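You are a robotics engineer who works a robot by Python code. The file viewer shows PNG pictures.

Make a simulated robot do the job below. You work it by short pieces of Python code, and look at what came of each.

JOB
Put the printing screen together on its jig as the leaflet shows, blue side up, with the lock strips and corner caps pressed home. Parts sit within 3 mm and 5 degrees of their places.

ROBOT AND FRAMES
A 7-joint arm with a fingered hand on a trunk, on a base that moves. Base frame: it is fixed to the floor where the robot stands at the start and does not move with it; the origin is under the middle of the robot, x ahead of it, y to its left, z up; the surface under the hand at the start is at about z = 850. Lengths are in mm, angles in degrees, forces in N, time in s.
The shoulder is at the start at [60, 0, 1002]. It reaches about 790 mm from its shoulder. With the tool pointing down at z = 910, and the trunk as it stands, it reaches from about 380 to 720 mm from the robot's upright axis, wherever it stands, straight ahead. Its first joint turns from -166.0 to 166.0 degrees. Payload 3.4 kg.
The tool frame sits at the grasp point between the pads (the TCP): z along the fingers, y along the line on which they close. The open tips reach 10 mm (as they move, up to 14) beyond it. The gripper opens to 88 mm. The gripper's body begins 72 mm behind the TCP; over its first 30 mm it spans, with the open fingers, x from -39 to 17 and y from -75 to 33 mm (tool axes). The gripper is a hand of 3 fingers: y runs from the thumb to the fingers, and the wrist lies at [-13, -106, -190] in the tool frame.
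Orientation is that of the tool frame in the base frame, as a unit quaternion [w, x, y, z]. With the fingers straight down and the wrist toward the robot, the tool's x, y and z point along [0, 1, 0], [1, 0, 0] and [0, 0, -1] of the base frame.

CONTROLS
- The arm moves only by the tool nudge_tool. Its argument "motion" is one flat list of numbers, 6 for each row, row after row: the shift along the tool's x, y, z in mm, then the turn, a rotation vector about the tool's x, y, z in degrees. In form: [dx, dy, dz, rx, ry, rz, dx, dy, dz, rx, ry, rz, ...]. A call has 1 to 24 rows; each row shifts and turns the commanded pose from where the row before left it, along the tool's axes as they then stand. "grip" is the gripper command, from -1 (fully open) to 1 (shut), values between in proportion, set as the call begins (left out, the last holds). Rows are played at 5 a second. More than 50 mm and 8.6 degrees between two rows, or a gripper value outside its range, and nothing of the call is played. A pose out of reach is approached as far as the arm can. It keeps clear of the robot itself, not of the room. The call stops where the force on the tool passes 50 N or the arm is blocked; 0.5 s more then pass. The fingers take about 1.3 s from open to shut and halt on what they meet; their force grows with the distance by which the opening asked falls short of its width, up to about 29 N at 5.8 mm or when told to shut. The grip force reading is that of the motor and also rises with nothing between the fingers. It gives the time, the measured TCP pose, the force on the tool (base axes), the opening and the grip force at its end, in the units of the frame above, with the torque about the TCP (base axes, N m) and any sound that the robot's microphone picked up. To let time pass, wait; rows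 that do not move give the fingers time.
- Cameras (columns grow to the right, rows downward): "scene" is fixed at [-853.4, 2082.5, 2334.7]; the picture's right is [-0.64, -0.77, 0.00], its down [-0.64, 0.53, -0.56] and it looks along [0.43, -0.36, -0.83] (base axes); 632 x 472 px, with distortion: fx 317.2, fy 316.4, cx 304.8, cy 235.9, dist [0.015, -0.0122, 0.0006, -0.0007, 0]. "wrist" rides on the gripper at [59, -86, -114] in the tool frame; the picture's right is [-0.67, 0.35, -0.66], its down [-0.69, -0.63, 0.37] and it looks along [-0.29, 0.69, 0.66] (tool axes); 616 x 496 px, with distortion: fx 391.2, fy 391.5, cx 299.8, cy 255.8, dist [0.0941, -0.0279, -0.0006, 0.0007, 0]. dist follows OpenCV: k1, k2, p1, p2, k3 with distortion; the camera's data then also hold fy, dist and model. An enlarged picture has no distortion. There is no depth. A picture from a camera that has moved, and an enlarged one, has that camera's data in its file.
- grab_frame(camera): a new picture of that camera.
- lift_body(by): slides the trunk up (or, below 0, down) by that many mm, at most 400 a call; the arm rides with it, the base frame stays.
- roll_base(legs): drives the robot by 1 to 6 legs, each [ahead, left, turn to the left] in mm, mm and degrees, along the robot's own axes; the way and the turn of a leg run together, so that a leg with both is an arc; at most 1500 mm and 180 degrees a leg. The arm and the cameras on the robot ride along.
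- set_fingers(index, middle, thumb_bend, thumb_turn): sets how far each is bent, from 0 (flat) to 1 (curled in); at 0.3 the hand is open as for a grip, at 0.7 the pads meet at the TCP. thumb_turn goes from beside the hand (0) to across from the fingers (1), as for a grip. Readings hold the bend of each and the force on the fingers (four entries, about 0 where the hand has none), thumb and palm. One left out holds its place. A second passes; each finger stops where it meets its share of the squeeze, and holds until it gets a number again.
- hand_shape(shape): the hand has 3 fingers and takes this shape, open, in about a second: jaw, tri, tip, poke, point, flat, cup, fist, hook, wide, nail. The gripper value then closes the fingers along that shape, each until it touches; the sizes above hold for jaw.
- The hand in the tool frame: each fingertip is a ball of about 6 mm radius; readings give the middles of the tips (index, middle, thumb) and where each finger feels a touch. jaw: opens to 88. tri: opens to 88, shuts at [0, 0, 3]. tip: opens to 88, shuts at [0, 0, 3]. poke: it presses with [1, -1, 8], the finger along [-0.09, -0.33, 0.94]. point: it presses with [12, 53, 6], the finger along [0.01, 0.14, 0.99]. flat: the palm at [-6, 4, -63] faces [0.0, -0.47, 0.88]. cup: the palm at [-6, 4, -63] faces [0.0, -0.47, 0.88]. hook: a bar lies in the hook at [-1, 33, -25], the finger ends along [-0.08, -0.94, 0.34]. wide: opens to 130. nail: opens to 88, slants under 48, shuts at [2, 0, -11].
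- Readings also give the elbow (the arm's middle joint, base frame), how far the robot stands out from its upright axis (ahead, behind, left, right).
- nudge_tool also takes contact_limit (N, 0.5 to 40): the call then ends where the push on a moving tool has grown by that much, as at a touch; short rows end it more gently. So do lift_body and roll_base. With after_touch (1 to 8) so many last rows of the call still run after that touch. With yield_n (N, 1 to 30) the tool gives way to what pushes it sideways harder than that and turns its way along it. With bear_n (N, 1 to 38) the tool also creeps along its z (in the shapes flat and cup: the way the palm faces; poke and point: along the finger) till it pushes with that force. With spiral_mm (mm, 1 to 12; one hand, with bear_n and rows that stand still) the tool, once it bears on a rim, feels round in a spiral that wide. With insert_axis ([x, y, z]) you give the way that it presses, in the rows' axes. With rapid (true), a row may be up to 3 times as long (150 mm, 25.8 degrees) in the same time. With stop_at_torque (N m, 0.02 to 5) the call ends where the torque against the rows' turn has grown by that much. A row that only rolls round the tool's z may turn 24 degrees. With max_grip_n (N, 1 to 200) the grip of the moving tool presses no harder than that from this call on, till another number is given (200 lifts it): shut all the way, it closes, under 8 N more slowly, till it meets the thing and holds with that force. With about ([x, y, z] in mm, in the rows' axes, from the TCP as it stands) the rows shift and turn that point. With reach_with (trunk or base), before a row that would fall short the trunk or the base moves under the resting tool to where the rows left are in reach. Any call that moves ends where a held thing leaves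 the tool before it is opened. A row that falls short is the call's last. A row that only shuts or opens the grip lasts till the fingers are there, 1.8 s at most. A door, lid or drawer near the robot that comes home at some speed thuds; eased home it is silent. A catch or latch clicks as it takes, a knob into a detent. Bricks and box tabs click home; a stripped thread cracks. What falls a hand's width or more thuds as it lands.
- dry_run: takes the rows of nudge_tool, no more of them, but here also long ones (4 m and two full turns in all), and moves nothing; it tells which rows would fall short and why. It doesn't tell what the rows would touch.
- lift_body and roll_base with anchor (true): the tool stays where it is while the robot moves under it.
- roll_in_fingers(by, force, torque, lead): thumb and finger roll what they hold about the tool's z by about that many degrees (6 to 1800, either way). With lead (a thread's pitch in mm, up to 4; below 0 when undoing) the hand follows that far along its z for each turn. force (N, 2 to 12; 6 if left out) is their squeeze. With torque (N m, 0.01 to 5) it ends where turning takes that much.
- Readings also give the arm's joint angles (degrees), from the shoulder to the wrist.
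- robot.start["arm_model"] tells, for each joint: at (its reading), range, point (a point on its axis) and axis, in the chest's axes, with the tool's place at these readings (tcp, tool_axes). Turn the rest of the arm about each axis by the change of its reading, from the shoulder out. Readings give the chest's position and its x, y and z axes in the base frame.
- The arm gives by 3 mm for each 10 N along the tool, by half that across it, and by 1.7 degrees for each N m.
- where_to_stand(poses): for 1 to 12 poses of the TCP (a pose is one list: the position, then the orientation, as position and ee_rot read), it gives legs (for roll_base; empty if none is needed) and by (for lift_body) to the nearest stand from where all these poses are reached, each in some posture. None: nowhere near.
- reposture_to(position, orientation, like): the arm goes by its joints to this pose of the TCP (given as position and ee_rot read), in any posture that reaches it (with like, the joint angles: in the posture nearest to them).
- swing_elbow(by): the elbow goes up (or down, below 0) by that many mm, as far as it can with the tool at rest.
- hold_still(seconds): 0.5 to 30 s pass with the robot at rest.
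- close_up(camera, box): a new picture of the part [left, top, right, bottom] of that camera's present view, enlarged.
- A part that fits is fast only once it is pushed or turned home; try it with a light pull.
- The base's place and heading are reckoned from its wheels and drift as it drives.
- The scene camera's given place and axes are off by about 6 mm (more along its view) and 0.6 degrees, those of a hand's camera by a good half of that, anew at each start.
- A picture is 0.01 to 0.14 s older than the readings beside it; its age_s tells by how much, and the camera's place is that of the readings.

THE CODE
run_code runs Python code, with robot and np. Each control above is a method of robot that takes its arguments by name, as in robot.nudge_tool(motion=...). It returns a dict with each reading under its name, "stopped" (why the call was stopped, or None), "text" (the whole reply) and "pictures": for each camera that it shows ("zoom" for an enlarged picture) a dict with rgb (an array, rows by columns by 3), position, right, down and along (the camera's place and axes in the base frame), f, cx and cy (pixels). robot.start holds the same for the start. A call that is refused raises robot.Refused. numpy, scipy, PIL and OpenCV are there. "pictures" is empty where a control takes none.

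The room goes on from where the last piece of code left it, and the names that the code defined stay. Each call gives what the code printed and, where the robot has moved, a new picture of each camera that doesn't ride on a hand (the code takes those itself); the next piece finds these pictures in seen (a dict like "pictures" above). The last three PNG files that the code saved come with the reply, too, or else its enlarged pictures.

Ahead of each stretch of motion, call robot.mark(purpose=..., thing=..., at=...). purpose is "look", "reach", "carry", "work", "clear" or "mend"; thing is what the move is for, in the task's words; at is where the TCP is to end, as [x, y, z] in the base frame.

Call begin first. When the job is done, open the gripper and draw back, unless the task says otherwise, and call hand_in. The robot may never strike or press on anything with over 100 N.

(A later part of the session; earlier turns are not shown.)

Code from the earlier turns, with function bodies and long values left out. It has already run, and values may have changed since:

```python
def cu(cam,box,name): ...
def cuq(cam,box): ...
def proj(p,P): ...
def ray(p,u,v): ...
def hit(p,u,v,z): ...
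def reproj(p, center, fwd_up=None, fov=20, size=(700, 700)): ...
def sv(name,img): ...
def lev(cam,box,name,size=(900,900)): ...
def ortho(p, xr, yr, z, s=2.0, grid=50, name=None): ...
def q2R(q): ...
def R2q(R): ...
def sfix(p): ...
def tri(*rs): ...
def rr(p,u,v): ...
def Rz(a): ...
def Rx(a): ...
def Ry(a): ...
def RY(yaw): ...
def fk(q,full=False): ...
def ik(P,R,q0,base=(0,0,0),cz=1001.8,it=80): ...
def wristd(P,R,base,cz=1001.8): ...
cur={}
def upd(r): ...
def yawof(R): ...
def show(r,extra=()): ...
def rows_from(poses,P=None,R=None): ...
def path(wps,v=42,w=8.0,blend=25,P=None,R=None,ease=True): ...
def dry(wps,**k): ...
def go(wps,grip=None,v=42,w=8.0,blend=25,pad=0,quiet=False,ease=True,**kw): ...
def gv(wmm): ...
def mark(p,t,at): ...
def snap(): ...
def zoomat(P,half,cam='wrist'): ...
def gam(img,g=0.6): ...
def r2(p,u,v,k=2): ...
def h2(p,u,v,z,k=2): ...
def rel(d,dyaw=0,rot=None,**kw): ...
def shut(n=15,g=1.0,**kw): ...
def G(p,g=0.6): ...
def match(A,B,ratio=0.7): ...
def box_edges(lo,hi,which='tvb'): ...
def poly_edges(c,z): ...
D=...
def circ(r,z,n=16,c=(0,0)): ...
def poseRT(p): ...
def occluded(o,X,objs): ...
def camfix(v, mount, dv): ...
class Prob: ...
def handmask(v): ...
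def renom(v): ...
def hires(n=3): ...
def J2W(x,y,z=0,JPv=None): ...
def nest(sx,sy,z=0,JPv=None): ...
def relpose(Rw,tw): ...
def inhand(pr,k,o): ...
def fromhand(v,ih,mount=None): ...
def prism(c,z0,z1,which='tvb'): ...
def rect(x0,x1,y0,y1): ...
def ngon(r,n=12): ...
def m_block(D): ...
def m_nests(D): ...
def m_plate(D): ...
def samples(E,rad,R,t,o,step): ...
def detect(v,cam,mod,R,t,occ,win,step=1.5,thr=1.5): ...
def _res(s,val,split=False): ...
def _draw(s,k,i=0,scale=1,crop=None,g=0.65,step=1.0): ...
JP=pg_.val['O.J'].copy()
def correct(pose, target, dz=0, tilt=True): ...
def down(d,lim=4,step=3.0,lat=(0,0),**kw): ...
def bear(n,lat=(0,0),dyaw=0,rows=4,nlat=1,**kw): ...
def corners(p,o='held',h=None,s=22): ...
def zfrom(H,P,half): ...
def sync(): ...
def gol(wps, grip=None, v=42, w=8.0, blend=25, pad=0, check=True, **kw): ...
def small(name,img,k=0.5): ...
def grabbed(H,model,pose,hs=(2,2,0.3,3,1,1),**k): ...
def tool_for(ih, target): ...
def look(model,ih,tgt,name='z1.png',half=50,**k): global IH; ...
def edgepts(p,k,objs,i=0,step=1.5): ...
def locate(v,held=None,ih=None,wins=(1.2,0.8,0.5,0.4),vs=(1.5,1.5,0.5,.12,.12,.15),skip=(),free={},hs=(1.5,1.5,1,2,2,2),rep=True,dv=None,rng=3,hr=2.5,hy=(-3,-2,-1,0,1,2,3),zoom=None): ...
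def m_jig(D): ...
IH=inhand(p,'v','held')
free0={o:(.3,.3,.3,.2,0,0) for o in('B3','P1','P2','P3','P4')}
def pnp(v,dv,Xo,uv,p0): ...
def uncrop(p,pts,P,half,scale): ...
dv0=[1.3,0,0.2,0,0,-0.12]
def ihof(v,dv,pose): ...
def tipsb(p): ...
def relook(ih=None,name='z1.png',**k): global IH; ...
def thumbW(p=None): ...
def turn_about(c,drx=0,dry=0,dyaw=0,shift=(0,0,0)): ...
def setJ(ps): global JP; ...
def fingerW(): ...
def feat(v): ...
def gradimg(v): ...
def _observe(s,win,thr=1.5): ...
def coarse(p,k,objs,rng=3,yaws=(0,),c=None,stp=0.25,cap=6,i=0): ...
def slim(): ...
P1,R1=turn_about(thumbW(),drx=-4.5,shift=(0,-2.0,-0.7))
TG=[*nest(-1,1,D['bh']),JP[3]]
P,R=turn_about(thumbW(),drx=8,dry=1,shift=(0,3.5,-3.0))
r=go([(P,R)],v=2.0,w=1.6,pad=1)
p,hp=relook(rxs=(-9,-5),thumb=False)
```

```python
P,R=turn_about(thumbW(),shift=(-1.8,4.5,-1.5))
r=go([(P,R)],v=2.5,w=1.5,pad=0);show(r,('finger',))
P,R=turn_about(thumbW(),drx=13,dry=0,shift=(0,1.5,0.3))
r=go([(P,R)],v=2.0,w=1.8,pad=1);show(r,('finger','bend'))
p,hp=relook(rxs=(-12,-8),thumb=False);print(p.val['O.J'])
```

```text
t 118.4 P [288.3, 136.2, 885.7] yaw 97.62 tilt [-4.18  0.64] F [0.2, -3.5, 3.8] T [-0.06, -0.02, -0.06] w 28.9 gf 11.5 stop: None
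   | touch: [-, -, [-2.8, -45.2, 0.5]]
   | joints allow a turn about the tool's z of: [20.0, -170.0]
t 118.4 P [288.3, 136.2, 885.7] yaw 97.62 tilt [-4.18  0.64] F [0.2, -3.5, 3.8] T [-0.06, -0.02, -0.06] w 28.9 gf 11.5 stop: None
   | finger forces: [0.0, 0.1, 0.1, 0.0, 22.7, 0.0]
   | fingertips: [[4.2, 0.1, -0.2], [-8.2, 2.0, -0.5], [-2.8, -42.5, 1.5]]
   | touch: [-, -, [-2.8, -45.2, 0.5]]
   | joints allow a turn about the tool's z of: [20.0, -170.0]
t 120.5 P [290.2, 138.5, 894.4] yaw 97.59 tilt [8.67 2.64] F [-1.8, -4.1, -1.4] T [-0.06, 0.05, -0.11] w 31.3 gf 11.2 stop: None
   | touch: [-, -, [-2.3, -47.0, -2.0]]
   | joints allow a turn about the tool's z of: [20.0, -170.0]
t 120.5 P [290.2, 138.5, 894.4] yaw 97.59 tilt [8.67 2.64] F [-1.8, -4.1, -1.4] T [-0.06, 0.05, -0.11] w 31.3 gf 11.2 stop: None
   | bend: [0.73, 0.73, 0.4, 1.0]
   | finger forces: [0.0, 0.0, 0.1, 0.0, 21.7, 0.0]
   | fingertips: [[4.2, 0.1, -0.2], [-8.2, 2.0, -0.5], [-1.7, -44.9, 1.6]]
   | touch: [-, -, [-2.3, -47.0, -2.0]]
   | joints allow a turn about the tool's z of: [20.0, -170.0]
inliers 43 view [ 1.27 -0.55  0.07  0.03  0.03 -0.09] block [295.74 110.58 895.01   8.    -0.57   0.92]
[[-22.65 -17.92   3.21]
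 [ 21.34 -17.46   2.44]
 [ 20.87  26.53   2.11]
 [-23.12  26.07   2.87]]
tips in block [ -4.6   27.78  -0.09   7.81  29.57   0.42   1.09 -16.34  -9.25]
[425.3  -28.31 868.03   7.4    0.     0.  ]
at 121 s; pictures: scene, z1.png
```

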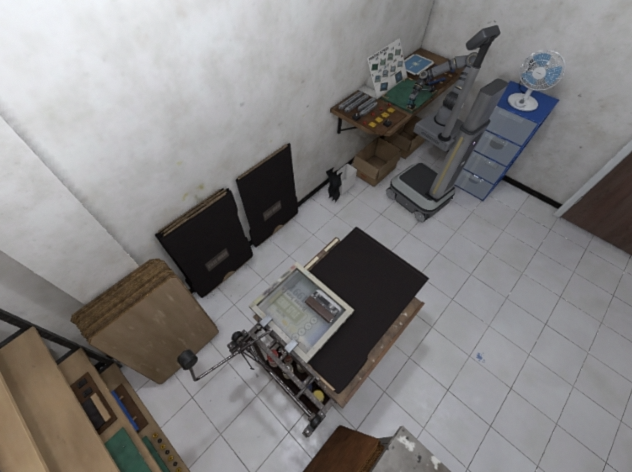

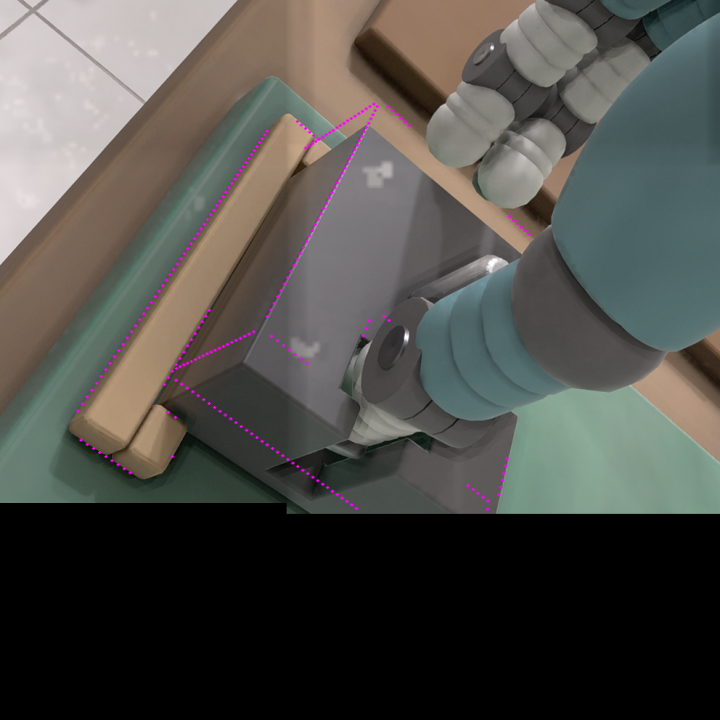

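```python
r=upd(robot.set_fingers(index=0.80,middle=0.80));show(r,('finger','bend'))
def relook2(name='z1.png',start=None):
    global IH
    H=hires();best=None
    for q in ([[*TG,0,0],[*(np.array(TG[:3])+[0,-1.5,1.5]),TG[3],4,0],[*(np.array(TG[:3])+[0,1.5,1.5]),TG[3],-4,0]]+([start] if start is not None else [])):
        p=locate(H,m_block,ihof(H,dv0,q),dv=dv0,rng=1.25,free=free0,hr=1.5,hy=np.arange(-2,2.1,1),hs=(3,3,3,4,4,4),rep=False,wins=(1.5,1.0,.7,.5))
        sc=sum((np.abs(r)<0.12).sum() for (a,b,o,d),r in zip(p.obs,p.res(p.val,True)) if o=='held')
        if best is None or sc>best[0]:best=(sc,p)
    p=best[1];IH=inhand(p,'v','held');print('inliers',best[0],'view',p.val['V.v'],'block',p.val['O.held'],'J',p.val['O.J'][:4]);print((corners(p)-[-110,150,0]).ravel());print('tips in block',tipsb(p).ravel())
    sv(name,p.draw('v',crop=(np.array(TG[:3])-[0,0,0],50),scale=0.8));slim();return p,p.val['O.held']
p,hp=relook2()
```

```text
t 121.5 P [289.8, 138.5, 894.3] yaw 97.70 tilt [8.55 2.76] F [-0.7, -3.7, -1.0] T [-0.09, 0.06, -0.11] w 22.8 gf 9.4 stop: None
   | mean force: [-0.85, -3.7, -0.33]
   | bend: [0.8, 0.8, 0.41, 1.0]
   | finger forces: [0.0, 0.0, 0.0, 0.0, 19.1, 0.0]
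   | fingertips: [[3.3, -11.4, -13.0], [-8.1, -8.9, -14.0], [-1.7, -44.9, 1.6]]
   | touch: [-, -, [-2.7, -46.4, -1.7]]
inliers 87 view [ 1.3  -0.59  0.27  0.1   0.02 -0.1 ] block [296.8  107.19 893.41   7.24  -0.88  -1.46] J [425.37 -28.36 868.03   7.4 ]
[-21.35 -21.4    0.96  22.64 -21.51   1.98  22.77  22.48   1.17 -21.22  22.6    0.15]
tips in block [ -4.32  17.67  12.77   7.1   20.11  13.61   0.05 -12.76  -7.61]
at 122 s; pictures: scene, z1.png
```

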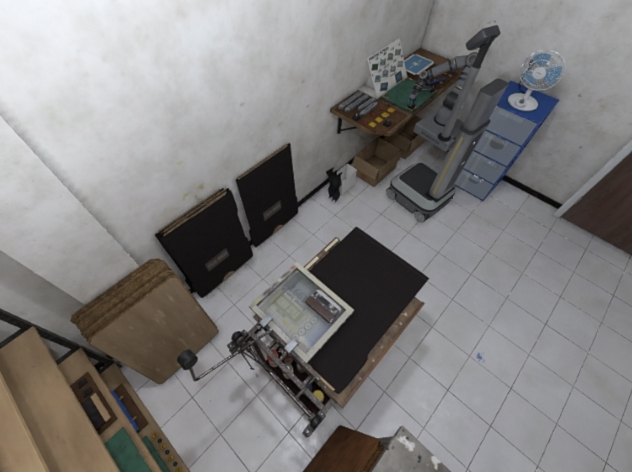

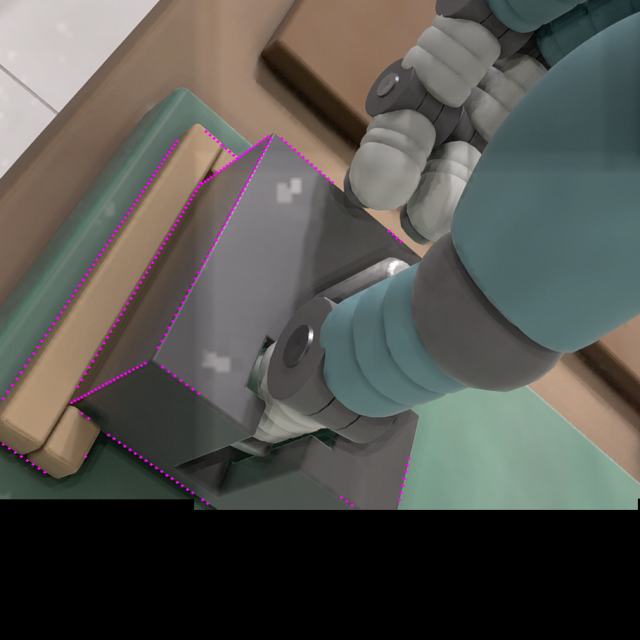

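```python
P,R=turn_about(thumbW(),shift=(-1.0,-3.5,-1.0))
r=go([(P,R)],v=2.5,w=1.5,pad=0,quiet=True)
r=upd(robot.set_fingers(thumb_bend=0.50));show(r,('finger','bend'))
c=thumbW()
P,R=turn_about(c,drx=-6,dry=-1.5,shift=(0,-9,0))
r=go([(P,R)],v=2.0,w=1.5,pad=1);show(r,('finger','bend'))
p,hp=relook2()
```

```text
t 123.6 P [289.0, 134.5, 893.4] yaw 97.69 tilt [8.43 2.86] F [0.7, -4.6, 1.6] T [-0.19, 0.05, -0.01] w 20.6 gf 13.2 stop: None
   | mean force: [0.62, -2.47, 2.49]
   | bend: [0.8, 0.8, 0.4, 1.0]
   | finger forces: [0.6, 0.1, 0.1, 0.1, 26.3, 0.1]
   | fingertips: [[4.0, -10.3, -11.5], [-8.1, -8.9, -14.0], [-2.8, -42.2, 2.1]]
   | touch: [[2.2, -11.3, -5.8], -, [-2.8, -43.9, -2.2]]
t 125.6 P [290.2, 127.5, 890.9] yaw 97.45 tilt [2.84 0.41] F [-0.4, 3.9, 7.4] T [-0.29, 0.1, -0.06] w 16.3 gf 32.1 stop: None
   | touch: [[4.8, -7.7, -5.7], [-6.8, -4.7, -6.8], [-2.3, -38.8, -1.4]]
   | joints allow a turn about the tool's z of: [20.0, -170.0]
t 125.6 P [290.2, 127.5, 890.9] yaw 97.45 tilt [2.84 0.41] F [-0.4, 3.9, 7.4] T [-0.29, 0.1, -0.06] w 16.3 gf 32.1 stop: None
   | bend: [0.8, 0.8, 0.46, 1.0]
   | finger forces: [4.9, 2.6, 0.0, 0.1, 57.2, 0.0]
   | fingertips: [[3.4, -9.1, -11.6], [-7.2, -7.9, -13.5], [-2.9, -35.0, 1.4]]
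   | touch: [[4.8, -7.7, -5.7], [-6.8, -4.7, -6.8], [-2.3, -38.8, -1.4]]
   | joints allow a turn about the tool's z of: [20.0, -170.0]
inliers 104 view [ 1.01 -0.09 -0.05 -0.02  0.04 -0.02] block [296.43 104.69 894.59   8.01   3.43  -1.63] J [425.1  -28.52 868.03   7.4 ]
[-21.39 -22.27   0.27  22.58 -21.84   1.87  22.06  22.09   4.3  -21.91  21.66   2.7 ]
tips in block [ -5.23  13.98   6.82   5.44  15.08   8.32   0.31 -12.05  -6.26]
at 126 s; pictures: scene, z1.png
```

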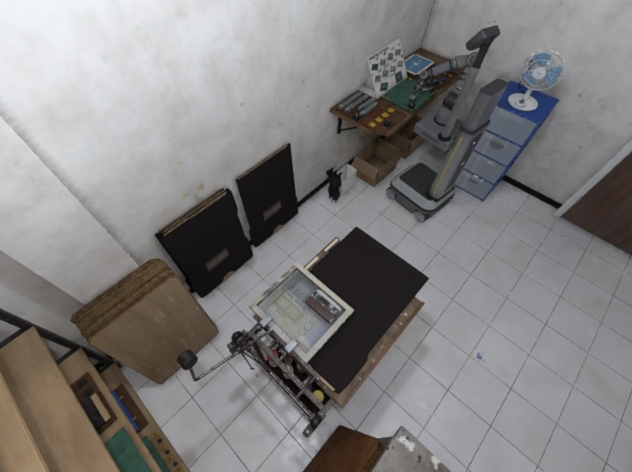

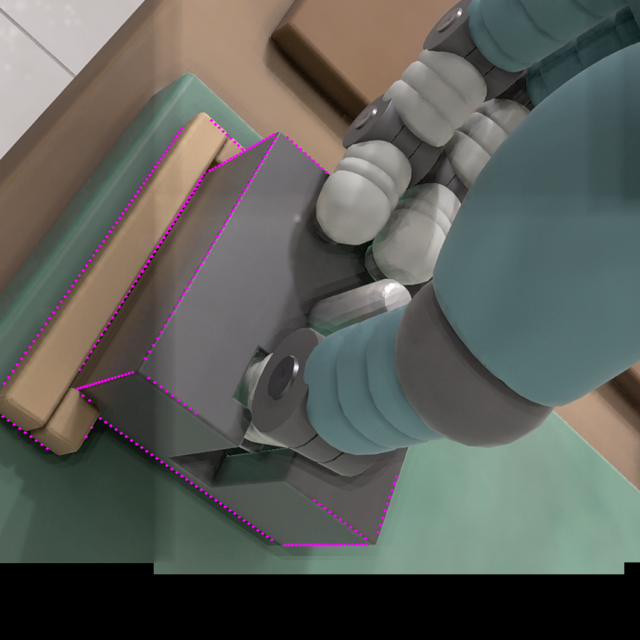

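```python
P,R=turn_about(thumbW(),drx=-5,dry=0.5,shift=(-0.5,3.5,0.0))
r=go([(P,R)],v=1.5,w=1.3,pad=1);show(r,('finger','bend'))
p,hp=relook2()
```

```text
t 127.2 P [289.3, 131.4, 888.8] yaw 97.58 tilt [-2.09  0.32] F [-0.7, 0.6, 5.2] T [-0.02, 0.08, 0.0] w 17.7 gf 24.9 stop: None
   | touch: [[4.8, -10.0, -5.5], [-11.7, -5.2, -4.9], [-3.9, -39.8, -1.4]]
   | joints allow a turn about the tool's z of: [20.0, -170.0]
t 127.2 P [289.3, 131.4, 888.8] yaw 97.58 tilt [-2.09  0.32] F [-0.7, 0.6, 5.2] T [-0.02, 0.08, 0.0] w 17.7 gf 24.9 stop: None
   | bend: [0.79, 0.79, 0.44, 1.0]
   | finger forces: [8.2, 2.8, 0.0, 0.0, 39.0, 0.0]
   | fingertips: [[3.9, -8.1, -10.8], [-8.7, -6.9, -12.3], [-3.7, -37.1, 1.3]]
   | touch: [[4.8, -10.0, -5.5], [-11.7, -5.2, -4.9], [-3.9, -39.8, -1.4]]
   | joints allow a turn about the tool's z of: [20.0, -170.0]
inliers 103 view [ 1.2  -0.65 -0.1  -0.04  0.03 -0.07] block [296.99 106.79 893.64   6.19  -3.32  -0.03] J [425.27 -28.53 868.03   7.41]
[-22.34 -22.32   2.72  21.65 -23.25   2.46  22.57  20.66  -0.07 -21.42  21.6    0.18]
tips in block [ -7.5   16.33   7.09   5.07  17.81   8.58   0.75 -12.2   -5.67]
at 127 s; pictures: scene, z1.png
```

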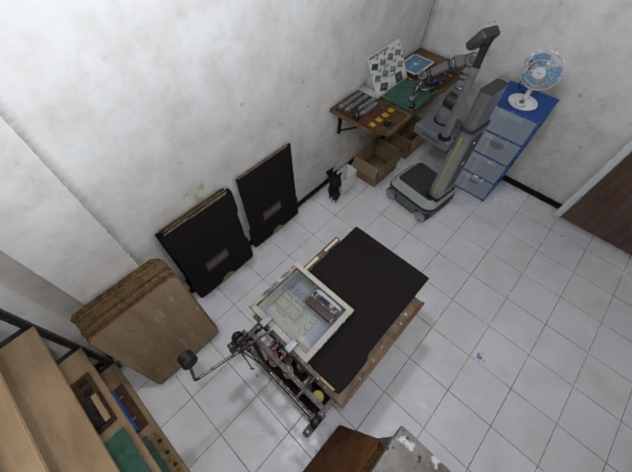

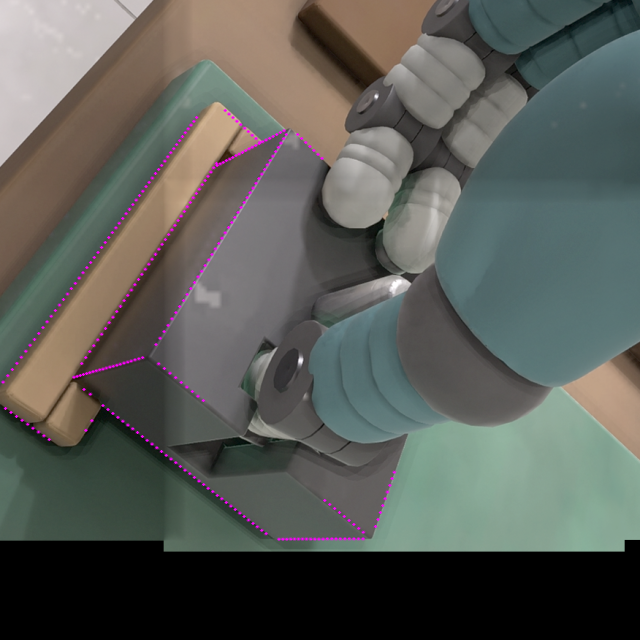

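```python
P,R=turn_about(fingerW(),drx=0,shift=(0,-0.5,-4.5))
r=go([(P,R)],v=1.5,w=1.3,pad=0);show(r,('finger',))
P,R=turn_about(fingerW(),drx=-9,shift=(0,0.5,-2.0))
r=go([(P,R)],v=1.5,w=1.3,pad=1);show(r,('finger','bend'))
p,hp=relook2()
```

```text
t 128.5 P [289.0, 131.1, 885.3] yaw 97.70 tilt [-2.76  0.04] F [-2.1, -0.5, 3.5] T [0.0, -0.04, 0.01] w 17.0 gf 24.2 stop: stopped in row 5: the held thing left the tool; the commanded pose is now the measured one
   | touch: [[2.2, -8.2, -7.6], [-10.2, -6.5, -7.4], [-4.1, -40.4, -2.6]]
   | joints allow a turn about the tool's z of: [20.0, -170.0]
   | stopped in row 5: the held thing left the tool; the commanded pose is now the measured one
t 128.5 P [289.0, 131.1, 885.3] yaw 97.70 tilt [-2.76  0.04] F [-2.1, -0.5, 3.5] T [0.0, -0.04, 0.01] w 17.0 gf 24.2 stop: stopped in row 5: the held thing left the tool; the commanded pose is now the measured one
   | finger forces: [6.1, 2.5, 0.0, 0.0, 39.5, 0.1]
   | fingertips: [[2.6, -11.2, -12.7], [-9.6, -8.3, -14.5], [-4.2, -37.6, 2.4]]
   | touch: [[2.2, -8.2, -7.6], [-10.2, -6.5, -7.4], [-4.1, -40.4, -2.6]]
   | joints allow a turn about the tool's z of: [20.0, -170.0]
   | stopped in row 5: the held thing left the tool; the commanded pose is now the measured one
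t 131.2 P [289.3, 131.6, 884.1] yaw 97.90 tilt [-11.21  -0.89] F [-4.3, 2.1, 12.8] T [-0.03, -0.09, 0.0] w 15.0 gf 28.3 stop: None
   | touch: [[0.6, -8.4, -7.2], [-6.9, -6.3, -8.0], [-3.8, -39.6, -1.0]]
   | joints allow a turn about the tool's z of: [20.0, -150.0]
t 131.2 P [289.3, 131.6, 884.1] yaw 97.90 tilt [-11.21  -0.89] F [-4.3, 2.1, 12.8] T [-0.03, -0.09, 0.0] w 15.0 gf 28.3 stop: None
   | bend: [0.81, 0.8, 0.39, 1.0]
   | finger forces: [11.4, 8.3, 0.1, 0.1, 38.0, 0.0]
   | fingertips: [[3.0, -11.7, -12.7], [-7.3, -9.1, -13.6], [-3.2, -36.2, 1.9]]
   | touch: [[0.6, -8.4, -7.2], [-6.9, -6.3, -8.0], [-3.8, -39.6, -1.0]]
   | joints allow a turn about the tool's z of: [20.0, -150.0]
inliers 112 view [ 1.1   0.72  0.44  0.1   0.04 -0.05] block [296.78 108.6  894.73   5.91  -7.71  -0.37] J [425.23 -28.3  868.03   7.4 ]
[-22.5  -22.07   5.71  21.48 -23.23   5.38  22.59  20.35  -0.52 -21.39  21.52  -0.19]
tips in block [ -6.49  14.41   6.52   3.71  17.4    7.27   0.55 -10.73  -6.53]
at 131 s; pictures: scene, z1.png
```

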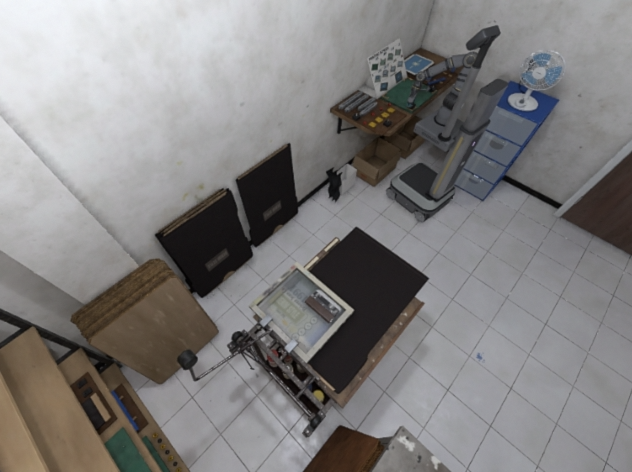

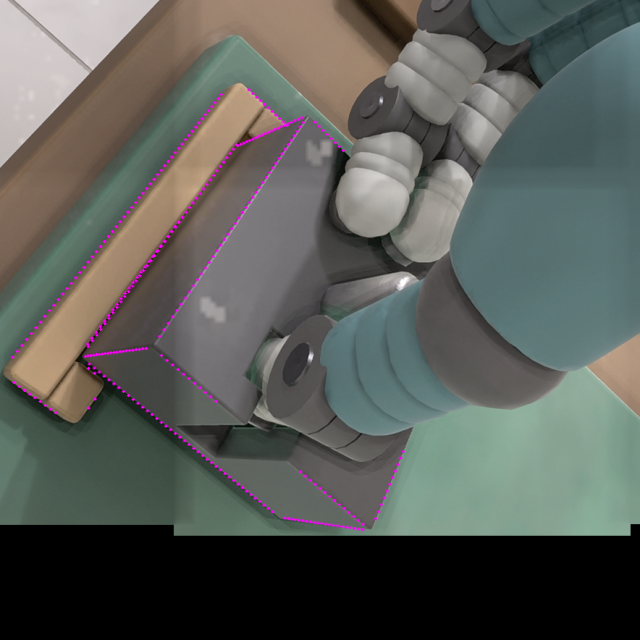

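```python
def brief(r): print('t',r['time'],'F',r['contact_force'],'T',r['torque'],'ff',r['finger forces'][:2],r['finger forces'][4],'bend',r['bend'],'tips',r['fingertips'],'touch',r.get('touch'),r['stopped'])
P,R=turn_about(fingerW(),drx=3,shift=(-1.0,-3,0.0))
brief(go([(P,R)],v=1.5,w=1.3,quiet=True))
brief(upd(robot.set_fingers(thumb_bend=0.52)))
P,R=turn_about(fingerW(),drx=0,shift=(-0.5,-3,0.0))
brief(go([(P,R)],v=1.5,w=1.3,quiet=True))
brief(upd(robot.set_fingers(thumb_bend=0.52)))
p,hp=relook2(start=hp)
```

```text
t 132.5 F [0.6, 5.9, 12.7] T [-0.02, 0.11, 0.04] ff [14.3, 7.3] 43.4 bend [0.8, 0.8, 0.46, 1.0] tips [[4.3, -10.0, -12.7], [-6.3, -8.1, -13.1], [-2.8, -34.7, 2.8]] touch [[4.3, -7.9, -6.0], [-4.6, -6.5, -7.0], [-3.1, -37.9, -1.0]] None
t 134.0 F [2.5, -3.4, 12.6] T [-0.06, -0.02, 0.13] ff [5.4, 11.0] 38.0 bend [0.8, 0.8, 0.46, 1.0] tips [[3.5, -8.6, -12.9], [-7.8, -8.8, -13.9], [-2.3, -32.9, 3.4]] touch [[7.3, -6.4, -7.7], [-9.7, 0.3, -7.5], [-2.4, -33.4, -0.1]] None
t 135.5 F [2.0, -1.3, 11.4] T [-0.07, 0.0, 0.14] ff [5.7, 11.2] 40.8 bend [0.8, 0.81, 0.5, 1.0] tips [[5.1, -9.0, -13.0], [-6.8, -8.1, -15.2], [-2.6, -30.5, 3.5]] touch [[7.5, -5.9, -7.1], [-9.0, 1.9, -7.8], [-0.8, -31.4, -0.4]] None
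t 136.5 F [1.9, -4.5, 16.7] T [0.07, -0.03, 0.11] ff [6.9, 9.6] 32.7 bend [0.8, 0.8, 0.54, 1.0] tips [[2.7, -11.2, -10.3], [-8.9, -7.0, -13.1], [-2.7, -27.3, 4.9]] touch [[-0.3, -8.2, -6.4], [-7.5, 4.0, -7.2], [-3.7, -30.0, 1.5]] None
inliers 103 view [ 1.45 -0.25 -0.06  0.02  0.06 -0.08] block [296.64 107.59 893.76   6.    -4.12  -0.03] J [425.21 -28.43 868.03   7.4 ]
[-22.7  -21.72   3.19  21.29 -22.8    2.88  22.35  21.07  -0.27 -21.64  22.16   0.04]
tips in block [ -5.75   5.88   6.39   5.7   10.61   8.94   0.23 -11.12  -7.56]
at 137 s; pictures: scene, z1.png
```

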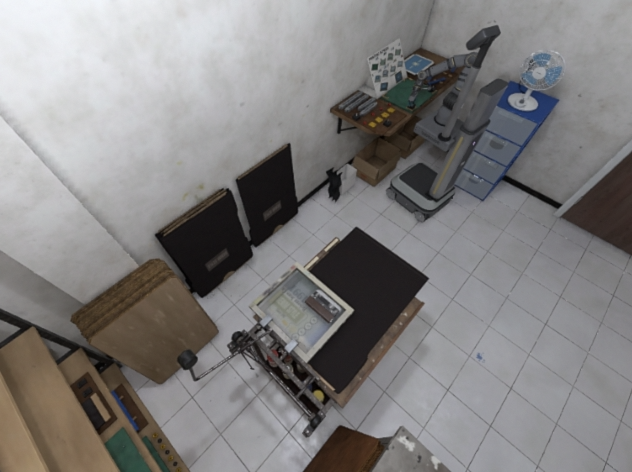

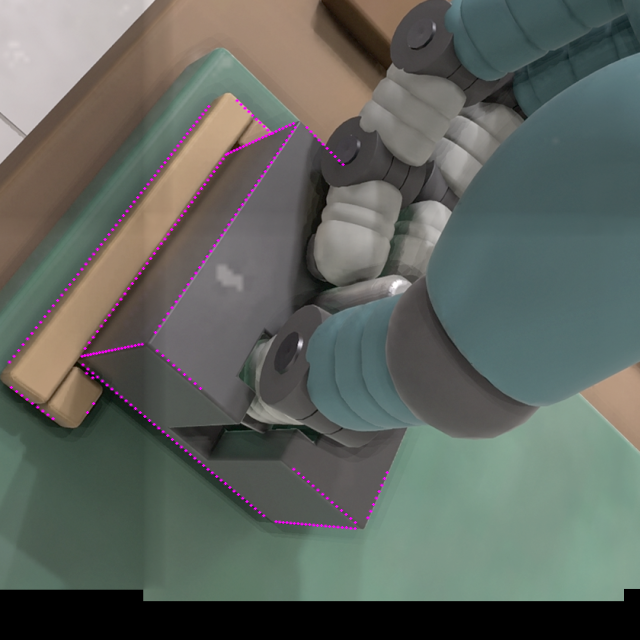

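```python
def tipsW(): return np.array(cur['r']['fingertips'][:2]).mean(0)@cur['R'].T+cur['P']
P,R=turn_about(tipsW(),drx=-4,shift=(0.3,-4,0.8))
brief(go([(P,R)],v=1.5,w=1.3,quiet=True))
P,R=turn_about(tipsW(),drx=-4,shift=(0,-2,1.0))
brief(go([(P,R)],v=1.5,w=1.3,quiet=True))
brief(upd(robot.set_fingers(thumb_bend=0.55)))
p,hp=relook2(start=hp)
```

```text
t 138.2 F [3.4, 13.8, 5.6] T [-0.01, -0.05, 0.29] ff [5.0, 16.9] 68.3 bend [0.8, 0.81, 0.44, 1.0] tips [[3.3, -10.3, -13.6], [-7.7, -10.7, -15.4], [-2.9, -30.9, 2.0]] touch [[1.1, -5.6, -7.2], [-9.2, 2.0, -7.3], [-3.0, -34.7, -0.8]] None
t 139.7 F [7.4, 18.5, 7.6] T [0.43, 0.0, 0.28] ff [1.8, 31.5] 34.7 bend [0.8, 0.8, 0.55, 1.0] tips [[4.9, -9.4, -11.6], [-10.1, -10.1, -12.8], [-0.5, -28.9, 2.0]] touch [[7.6, -5.6, -6.1], [-6.8, 2.6, -8.2], [-1.6, -31.1, 0.2]] None
t 141.2 F [6.8, 5.6, 9.7] T [0.11, -0.03, 0.15] ff [7.7, 14.4] 50.0 bend [0.8, 0.82, 0.5, 1.0] tips [[4.0, -10.4, -11.9], [-9.6, -13.5, -15.5], [-1.4, -27.2, 0.4]] touch [[4.9, 5.5, -9.0], [-8.4, 2.3, -8.7], [0.3, -29.3, -1.5]] None
inliers 121 view [ 1.15 -0.45  0.83  0.23  0.02 -0.09] block [297.13 106.57 892.86   5.92  -4.47  -0.29] J [425.34 -28.98 868.03   7.41]
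[-22.28 -22.91   2.35  21.71 -24.05   2.22  22.83  19.8   -1.21 -21.15  20.94  -1.08]
tips in block [ -5.27   6.67   6.99   8.4    4.82  11.17   0.83 -12.01  -1.76]
at 141 s; pictures: scene, z1.png
```

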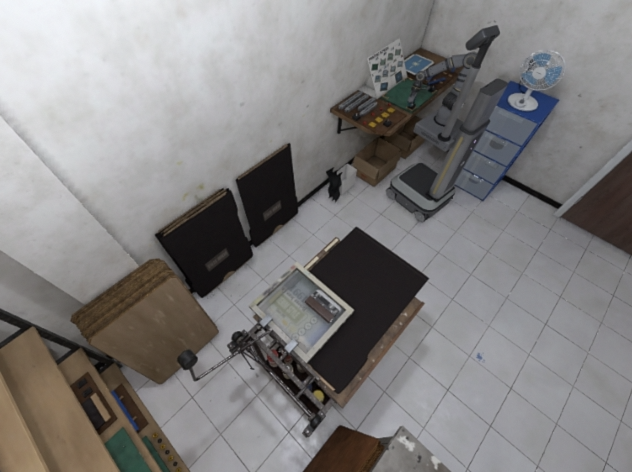

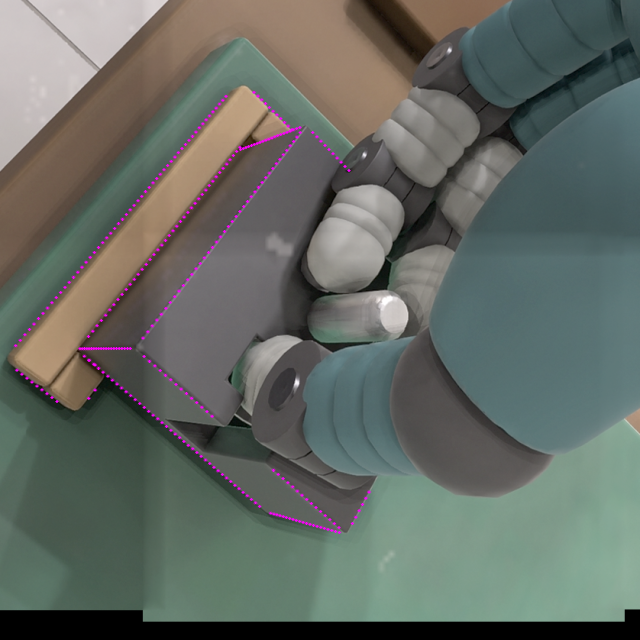

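```python
P,R=turn_about(tipsW(),drx=-5,shift=(1.5,-2.5,0.8))
brief(go([(P,R)],v=1.5,w=1.3,quiet=True))
p,hp=relook2(start=hp)
```

```text
t 142.9 F [-0.2, 1.5, 21.6] T [0.22, 0.44, 0.05] ff [96.8, 144.8] 23.0 bend [0.8, 0.81, 0.46, 1.0] tips [[4.0, -8.8, -11.5], [-7.6, -4.7, -19.7], [-1.4, -22.0, 0.9]] touch [[0.2, -11.3, -7.2], [-4.7, -9.6, -15.2], [-2.4, -24.4, 3.8]] None
inliers 109 view [ 1.35 -0.25  0.4   0.1  -0.   -0.06] block [296.58 108.33 894.64   6.12  -7.45  -0.49] J [425.18 -28.31 868.03   7.4 ]
[-22.6  -22.32   5.47  21.39 -23.31   5.23  22.34  20.3   -0.49 -21.64  21.3   -0.25]
tips in block [ -6.56   3.4    8.46   4.95   9.56  15.4   -0.83 -12.1   -0.71]
at 143 s; pictures: scene, z1.png
```

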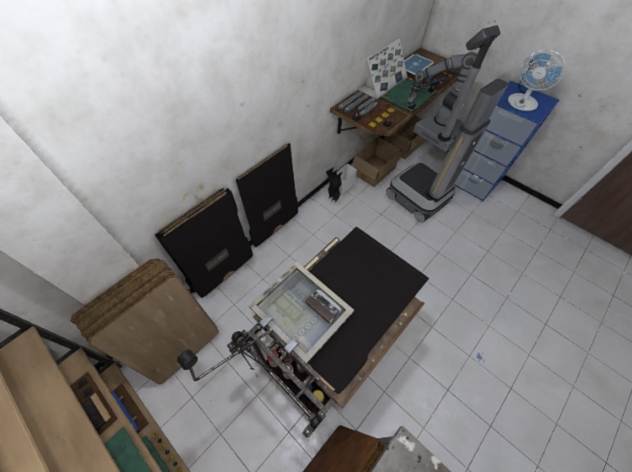

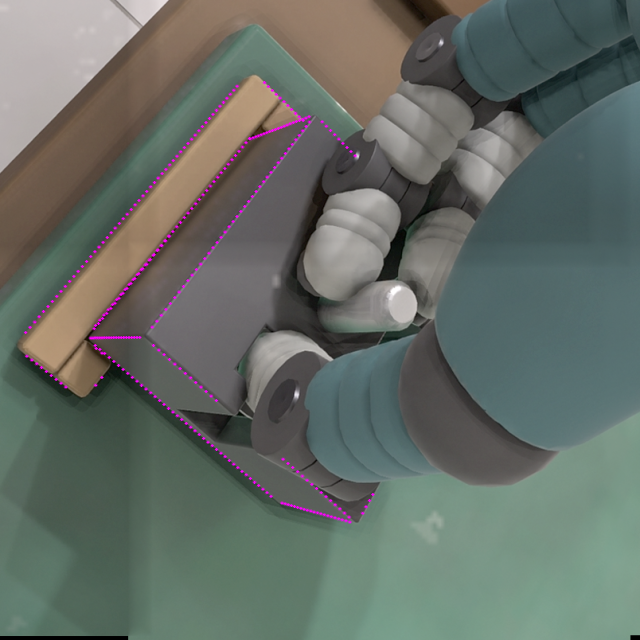

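```python
P,R=turn_about(tipsW(),drx=1.5,shift=(-0.5,3.0,1.5))
brief(go([(P,R)],v=3,w=1.5,quiet=True,pad=1))
p,hp=relook2(start=hp)
```

```text
t 144.1 F [4.6, 1.1, 12.0] T [0.12, -0.06, -0.07] ff [0.7, 14.5] 27.3 bend [0.78, 0.81, 0.41, 1.0] tips [[4.7, -0.7, -13.4], [-9.2, -11.0, -15.2], [-1.7, -24.2, 2.9]] touch [[8.2, 8.9, -8.6], [-7.8, 5.7, -6.9], [-0.2, -25.6, 4.5]] None
inliers 110 view [ 0.31  0.34  0.34  0.03  0.06 -0.02] block [296.13 107.57 893.51   7.69  -4.55  -0.36] J [425.17 -28.38 868.03   7.4 ]
[-22.45 -22.51   3.07  21.55 -22.29   2.87  21.32  21.57  -0.62 -22.68  21.35  -0.42]
tips in block [ -5.04  13.77   8.62   8.87   4.29  13.     1.29 -13.2   -0.95]
at 144 s; pictures: scene, z1.png
```

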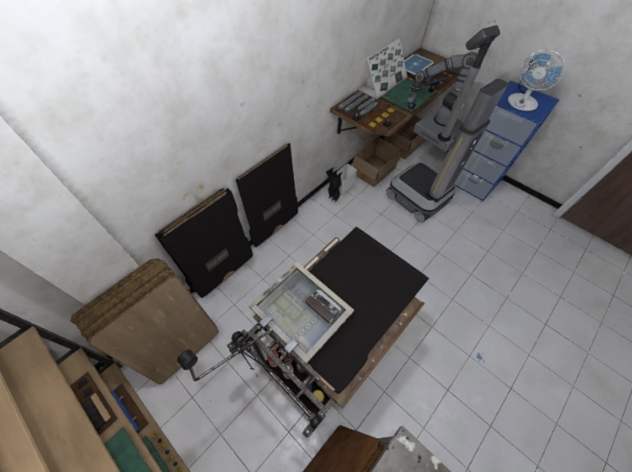

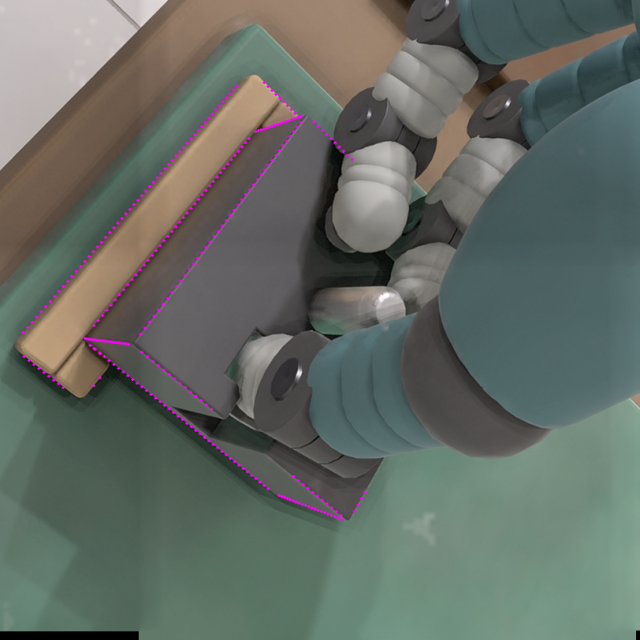

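```python
brief(upd(robot.set_fingers(thumb_bend=0.33)))
p,hp=relook2(start=hp)
```

```text
t 145.2 F [6.3, 0.0, 13.4] T [0.15, -0.08, 0.14] ff [0.0, 14.4] 27.0 bend [0.78, 0.8, 0.61, 1.0] tips [[6.3, -1.6, -13.8], [-7.8, -8.4, -15.4], [-0.8, -22.3, 3.6]] touch [None, [-8.6, 8.3, -7.4], [2.6, -24.8, 3.0]] None
inliers 112 view [ 1.35  0.29  0.41  0.1   0.01 -0.04] block [295.95 107.64 893.74   7.53  -4.72  -0.32] J [425.05 -28.42 868.03   7.4 ]
[-22.71 -22.42   3.4   21.29 -22.33   3.16  21.18  21.52  -0.46 -22.82  21.43  -0.23]
tips in block [ -6.16  11.9   10.31   7.95   5.8   13.64   1.07 -12.54  -1.17]
at 145 s; pictures: scene, z1.png
```

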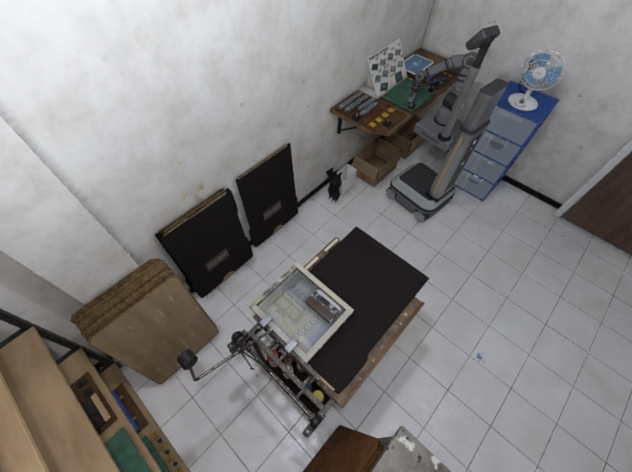

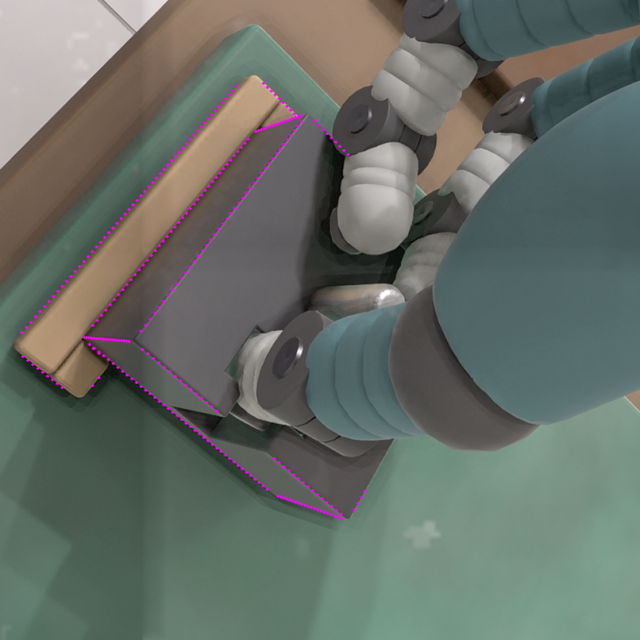

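```python
r=upd(robot.set_fingers(thumb_bend=0.25));brief(r);show(r)
p,hp=relook2(start=hp)
```

```text
t 146.7 F [-9.9, 19.8, 2.1] T [0.32, 0.03, -0.39] ff [0.7, 12.7] 69.4 bend [0.79, 0.81, 0.37, 1.0] tips [[5.1, -2.5, -13.8], [-8.4, -8.8, -15.1], [-7.2, -33.3, 3.8]] touch [[3.0, 1.6, -7.7], [-7.9, 0.4, -8.5], [-7.0, -35.7, 3.8]] None
t 146.7 P [287.2, 123.6, 886.3] yaw 97.34 tilt [-19.27  -1.7 ] F [-9.9, 19.8, 2.1] T [0.32, 0.03, -0.39] w 22.6 gf 41.0 stop: None
   | mean force: [-1.22, 12.37, 5.27]
   | touch: [[3.0, 1.6, -7.7], [-7.9, 0.4, -8.5], [-7.0, -35.7, 3.8]]
inliers 113 view [ 0.77  0.07  0.16  0.09  0.07 -0.12] block [297.65 105.49 893.83   6.57  -3.79   1.04] J [425.42 -29.47 868.03   7.42]
[-22.16 -23.96   3.5   21.82 -24.63   2.37  22.42  19.28  -0.43 -21.57  19.95   0.7 ]
tips in block [-12.66  20.88   7.57   0.85  15.29  10.7    0.06 -13.42  -0.88]
at 147 s; pictures: scene, z1.png
```

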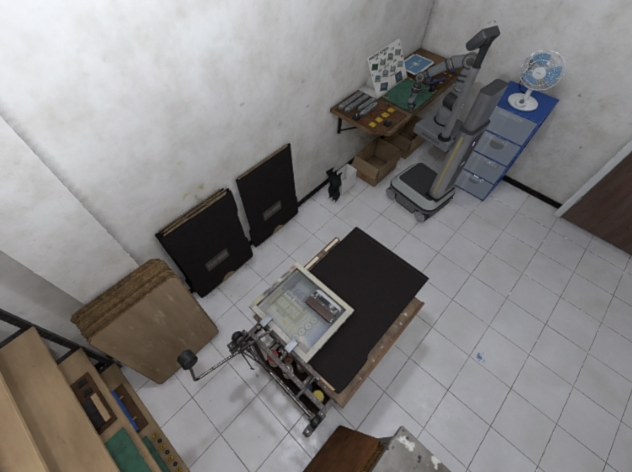

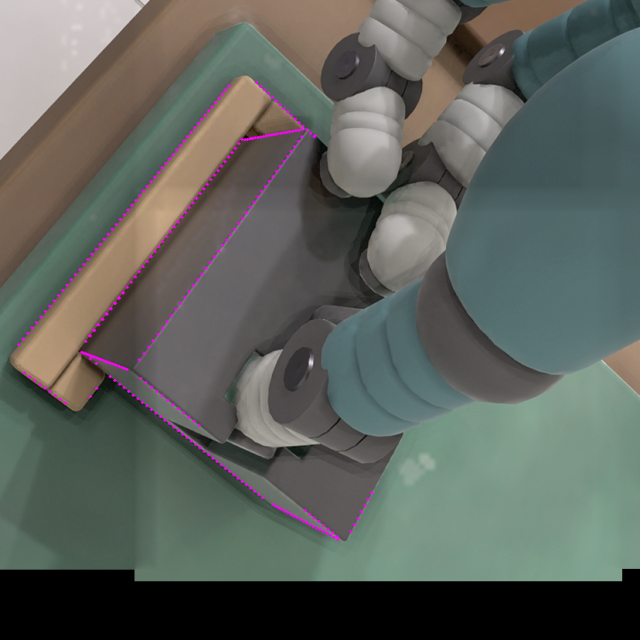

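```python
import inspect
r=robot.grab_frame(camera='wrist')
from PIL import Image
im=r['pictures']['wrist']['rgb']
Image.fromarray(im).resize((1232,992),Image.LANCZOS).save('a.png')
r=robot.grab_frame(camera='scene')
im=r['pictures']['scene']['rgb']
Image.fromarray(im).resize((1264,944),Image.LANCZOS).save('b.png')
```

```text
at 147 s; pictures: a.png, b.png
```

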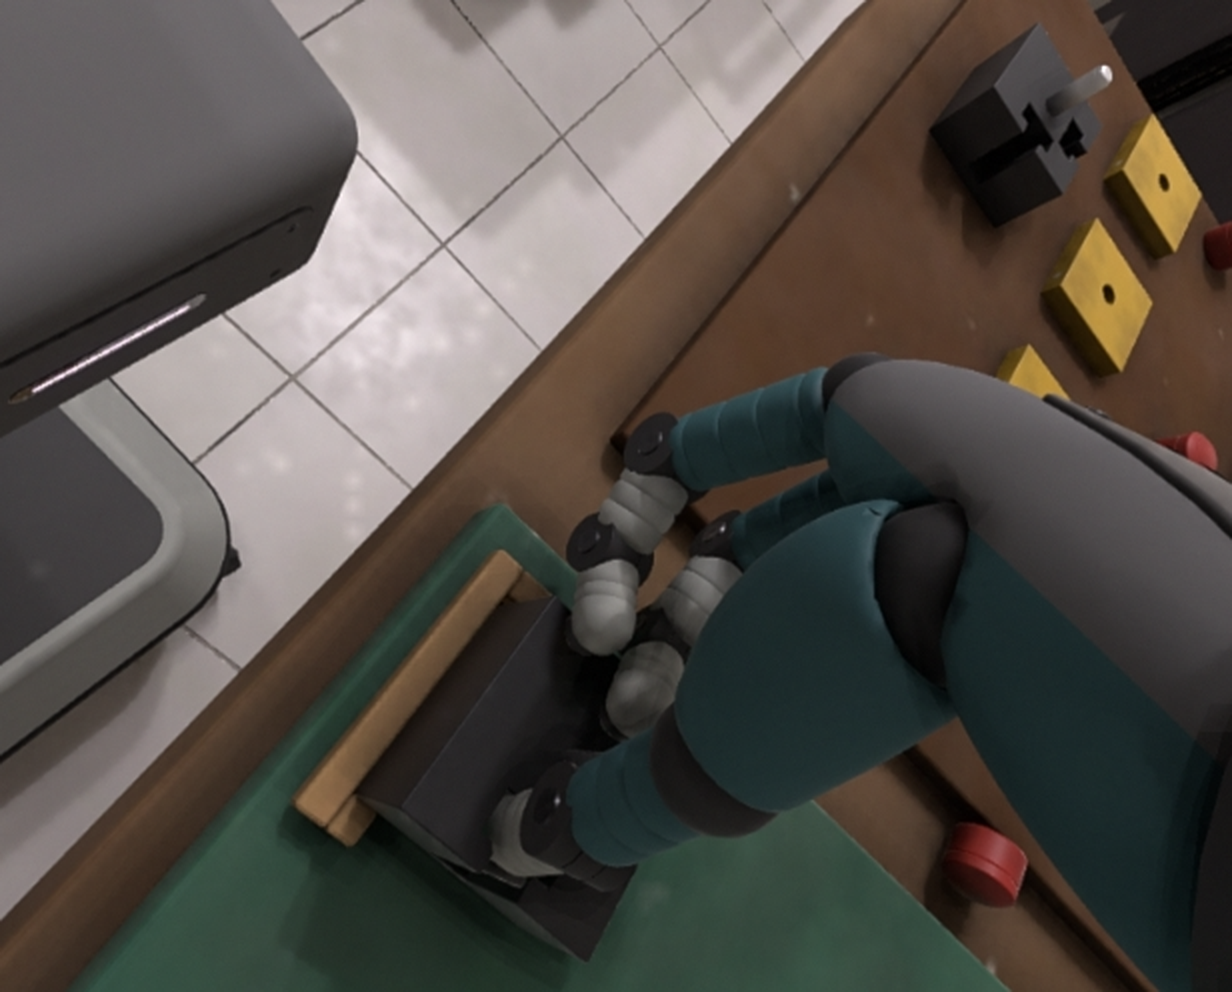

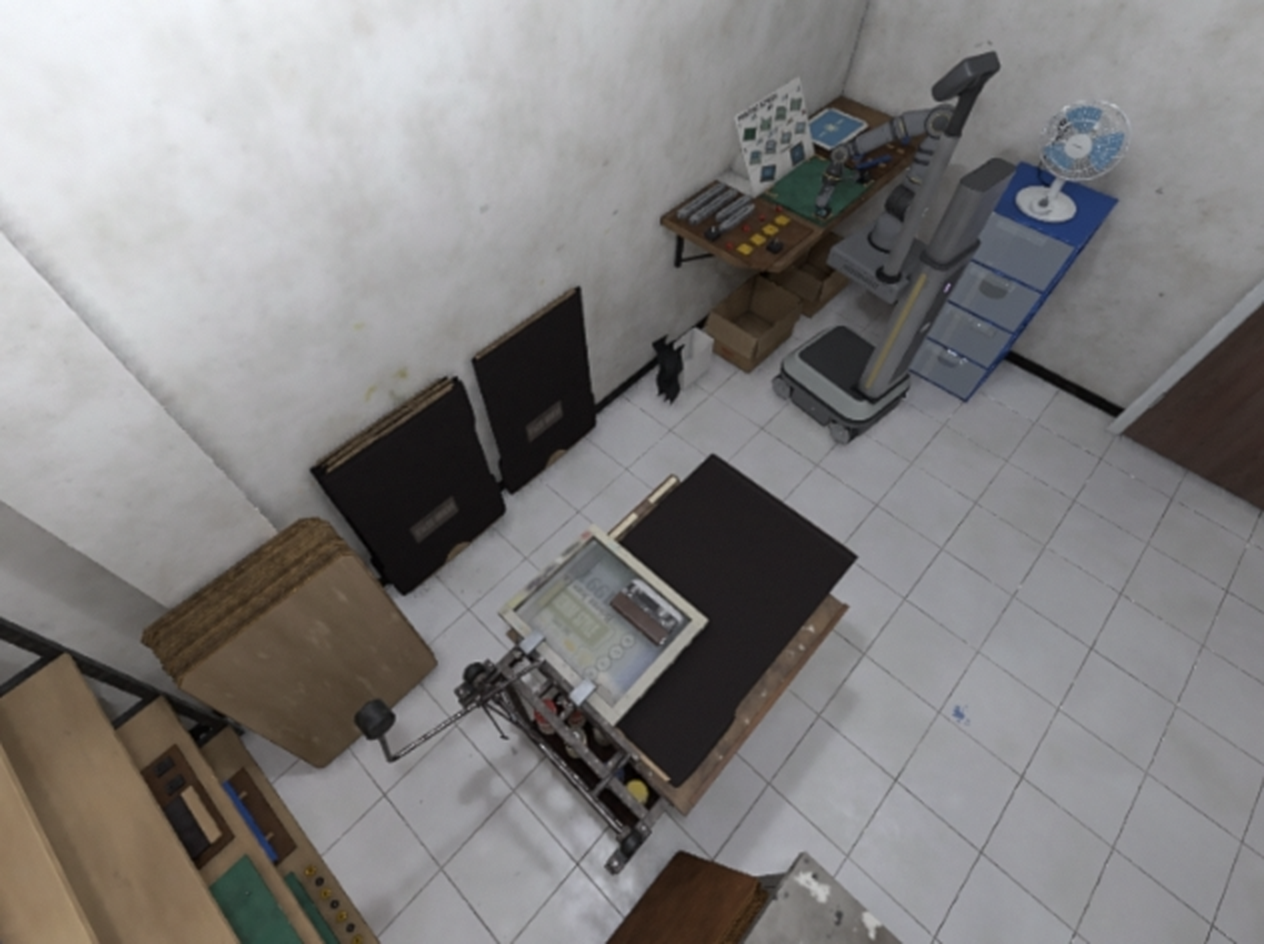

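```python
print(cur['P'],cur['R'],yawof(cur['R']))
print(D)
```

```text
[287.2 123.6 886.3] [[-0.99 -0.12  0.03]
 [-0.12  0.94 -0.33]
 [ 0.01 -0.33 -0.94]] 97.34464283078358
{'bs': 22.0, 'bh': 24.326555062046477, 'so': 4.032734261983006, 'sl': 4.957528051855934, 'sw': 7.974223344967763, 'sd': 12.381586943179164, 'pr': 3.45, 'ph': 17.3, 'ns': 22.600153613204455, 'nw': 7.0336257255455665, 'nh': 5.82349325420353, 'nc': 6.138390420486426, 'ja': 150.0, 'jb': 110.0, 'ps': 22.02881364684334, 'pt': 7.432667194320067, 'hr': 4.155960276929435, 'rb': 0.2970256984524635, 'rn': 1.0616739774269257, 'rp': 0.2731618903953872, 'jx': 144.0, 'jy': 184.5, 'rj': 2.5, 'jt': 18.0}
at 147 s; pictures: none, as the robot has not moved
```

```python
z=robot.close_up(camera='wrist',box=[140,250,390,495])
im=z['pictures']['zoom']['rgb'];print(im.shape)
g=(np.clip(im/255.,0,1)**0.55*255).astype(np.uint8)
Image.fromarray(g).resize((1100,int(1100*im.shape[0]/im.shape[1])),Image.LANCZOS).save('a.png')
p,hp=relook2(start=hp)
```

```text
(500, 616, 3)
inliers 112 view [ 0.82  0.07  0.13  0.07  0.07 -0.1 ] block [297.6  105.51 893.82   6.56  -3.86   1.07] J [425.36 -29.46 868.03   7.42]
[-22.23 -23.95   3.52  21.75 -24.63   2.36  22.35  19.28  -0.48 -21.63  19.95   0.67]
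tips in block [-12.57  20.84   7.57   0.94  15.25  10.7    0.16 -13.45  -0.91]
at 147 s; pictures: a.png, z1.png
```

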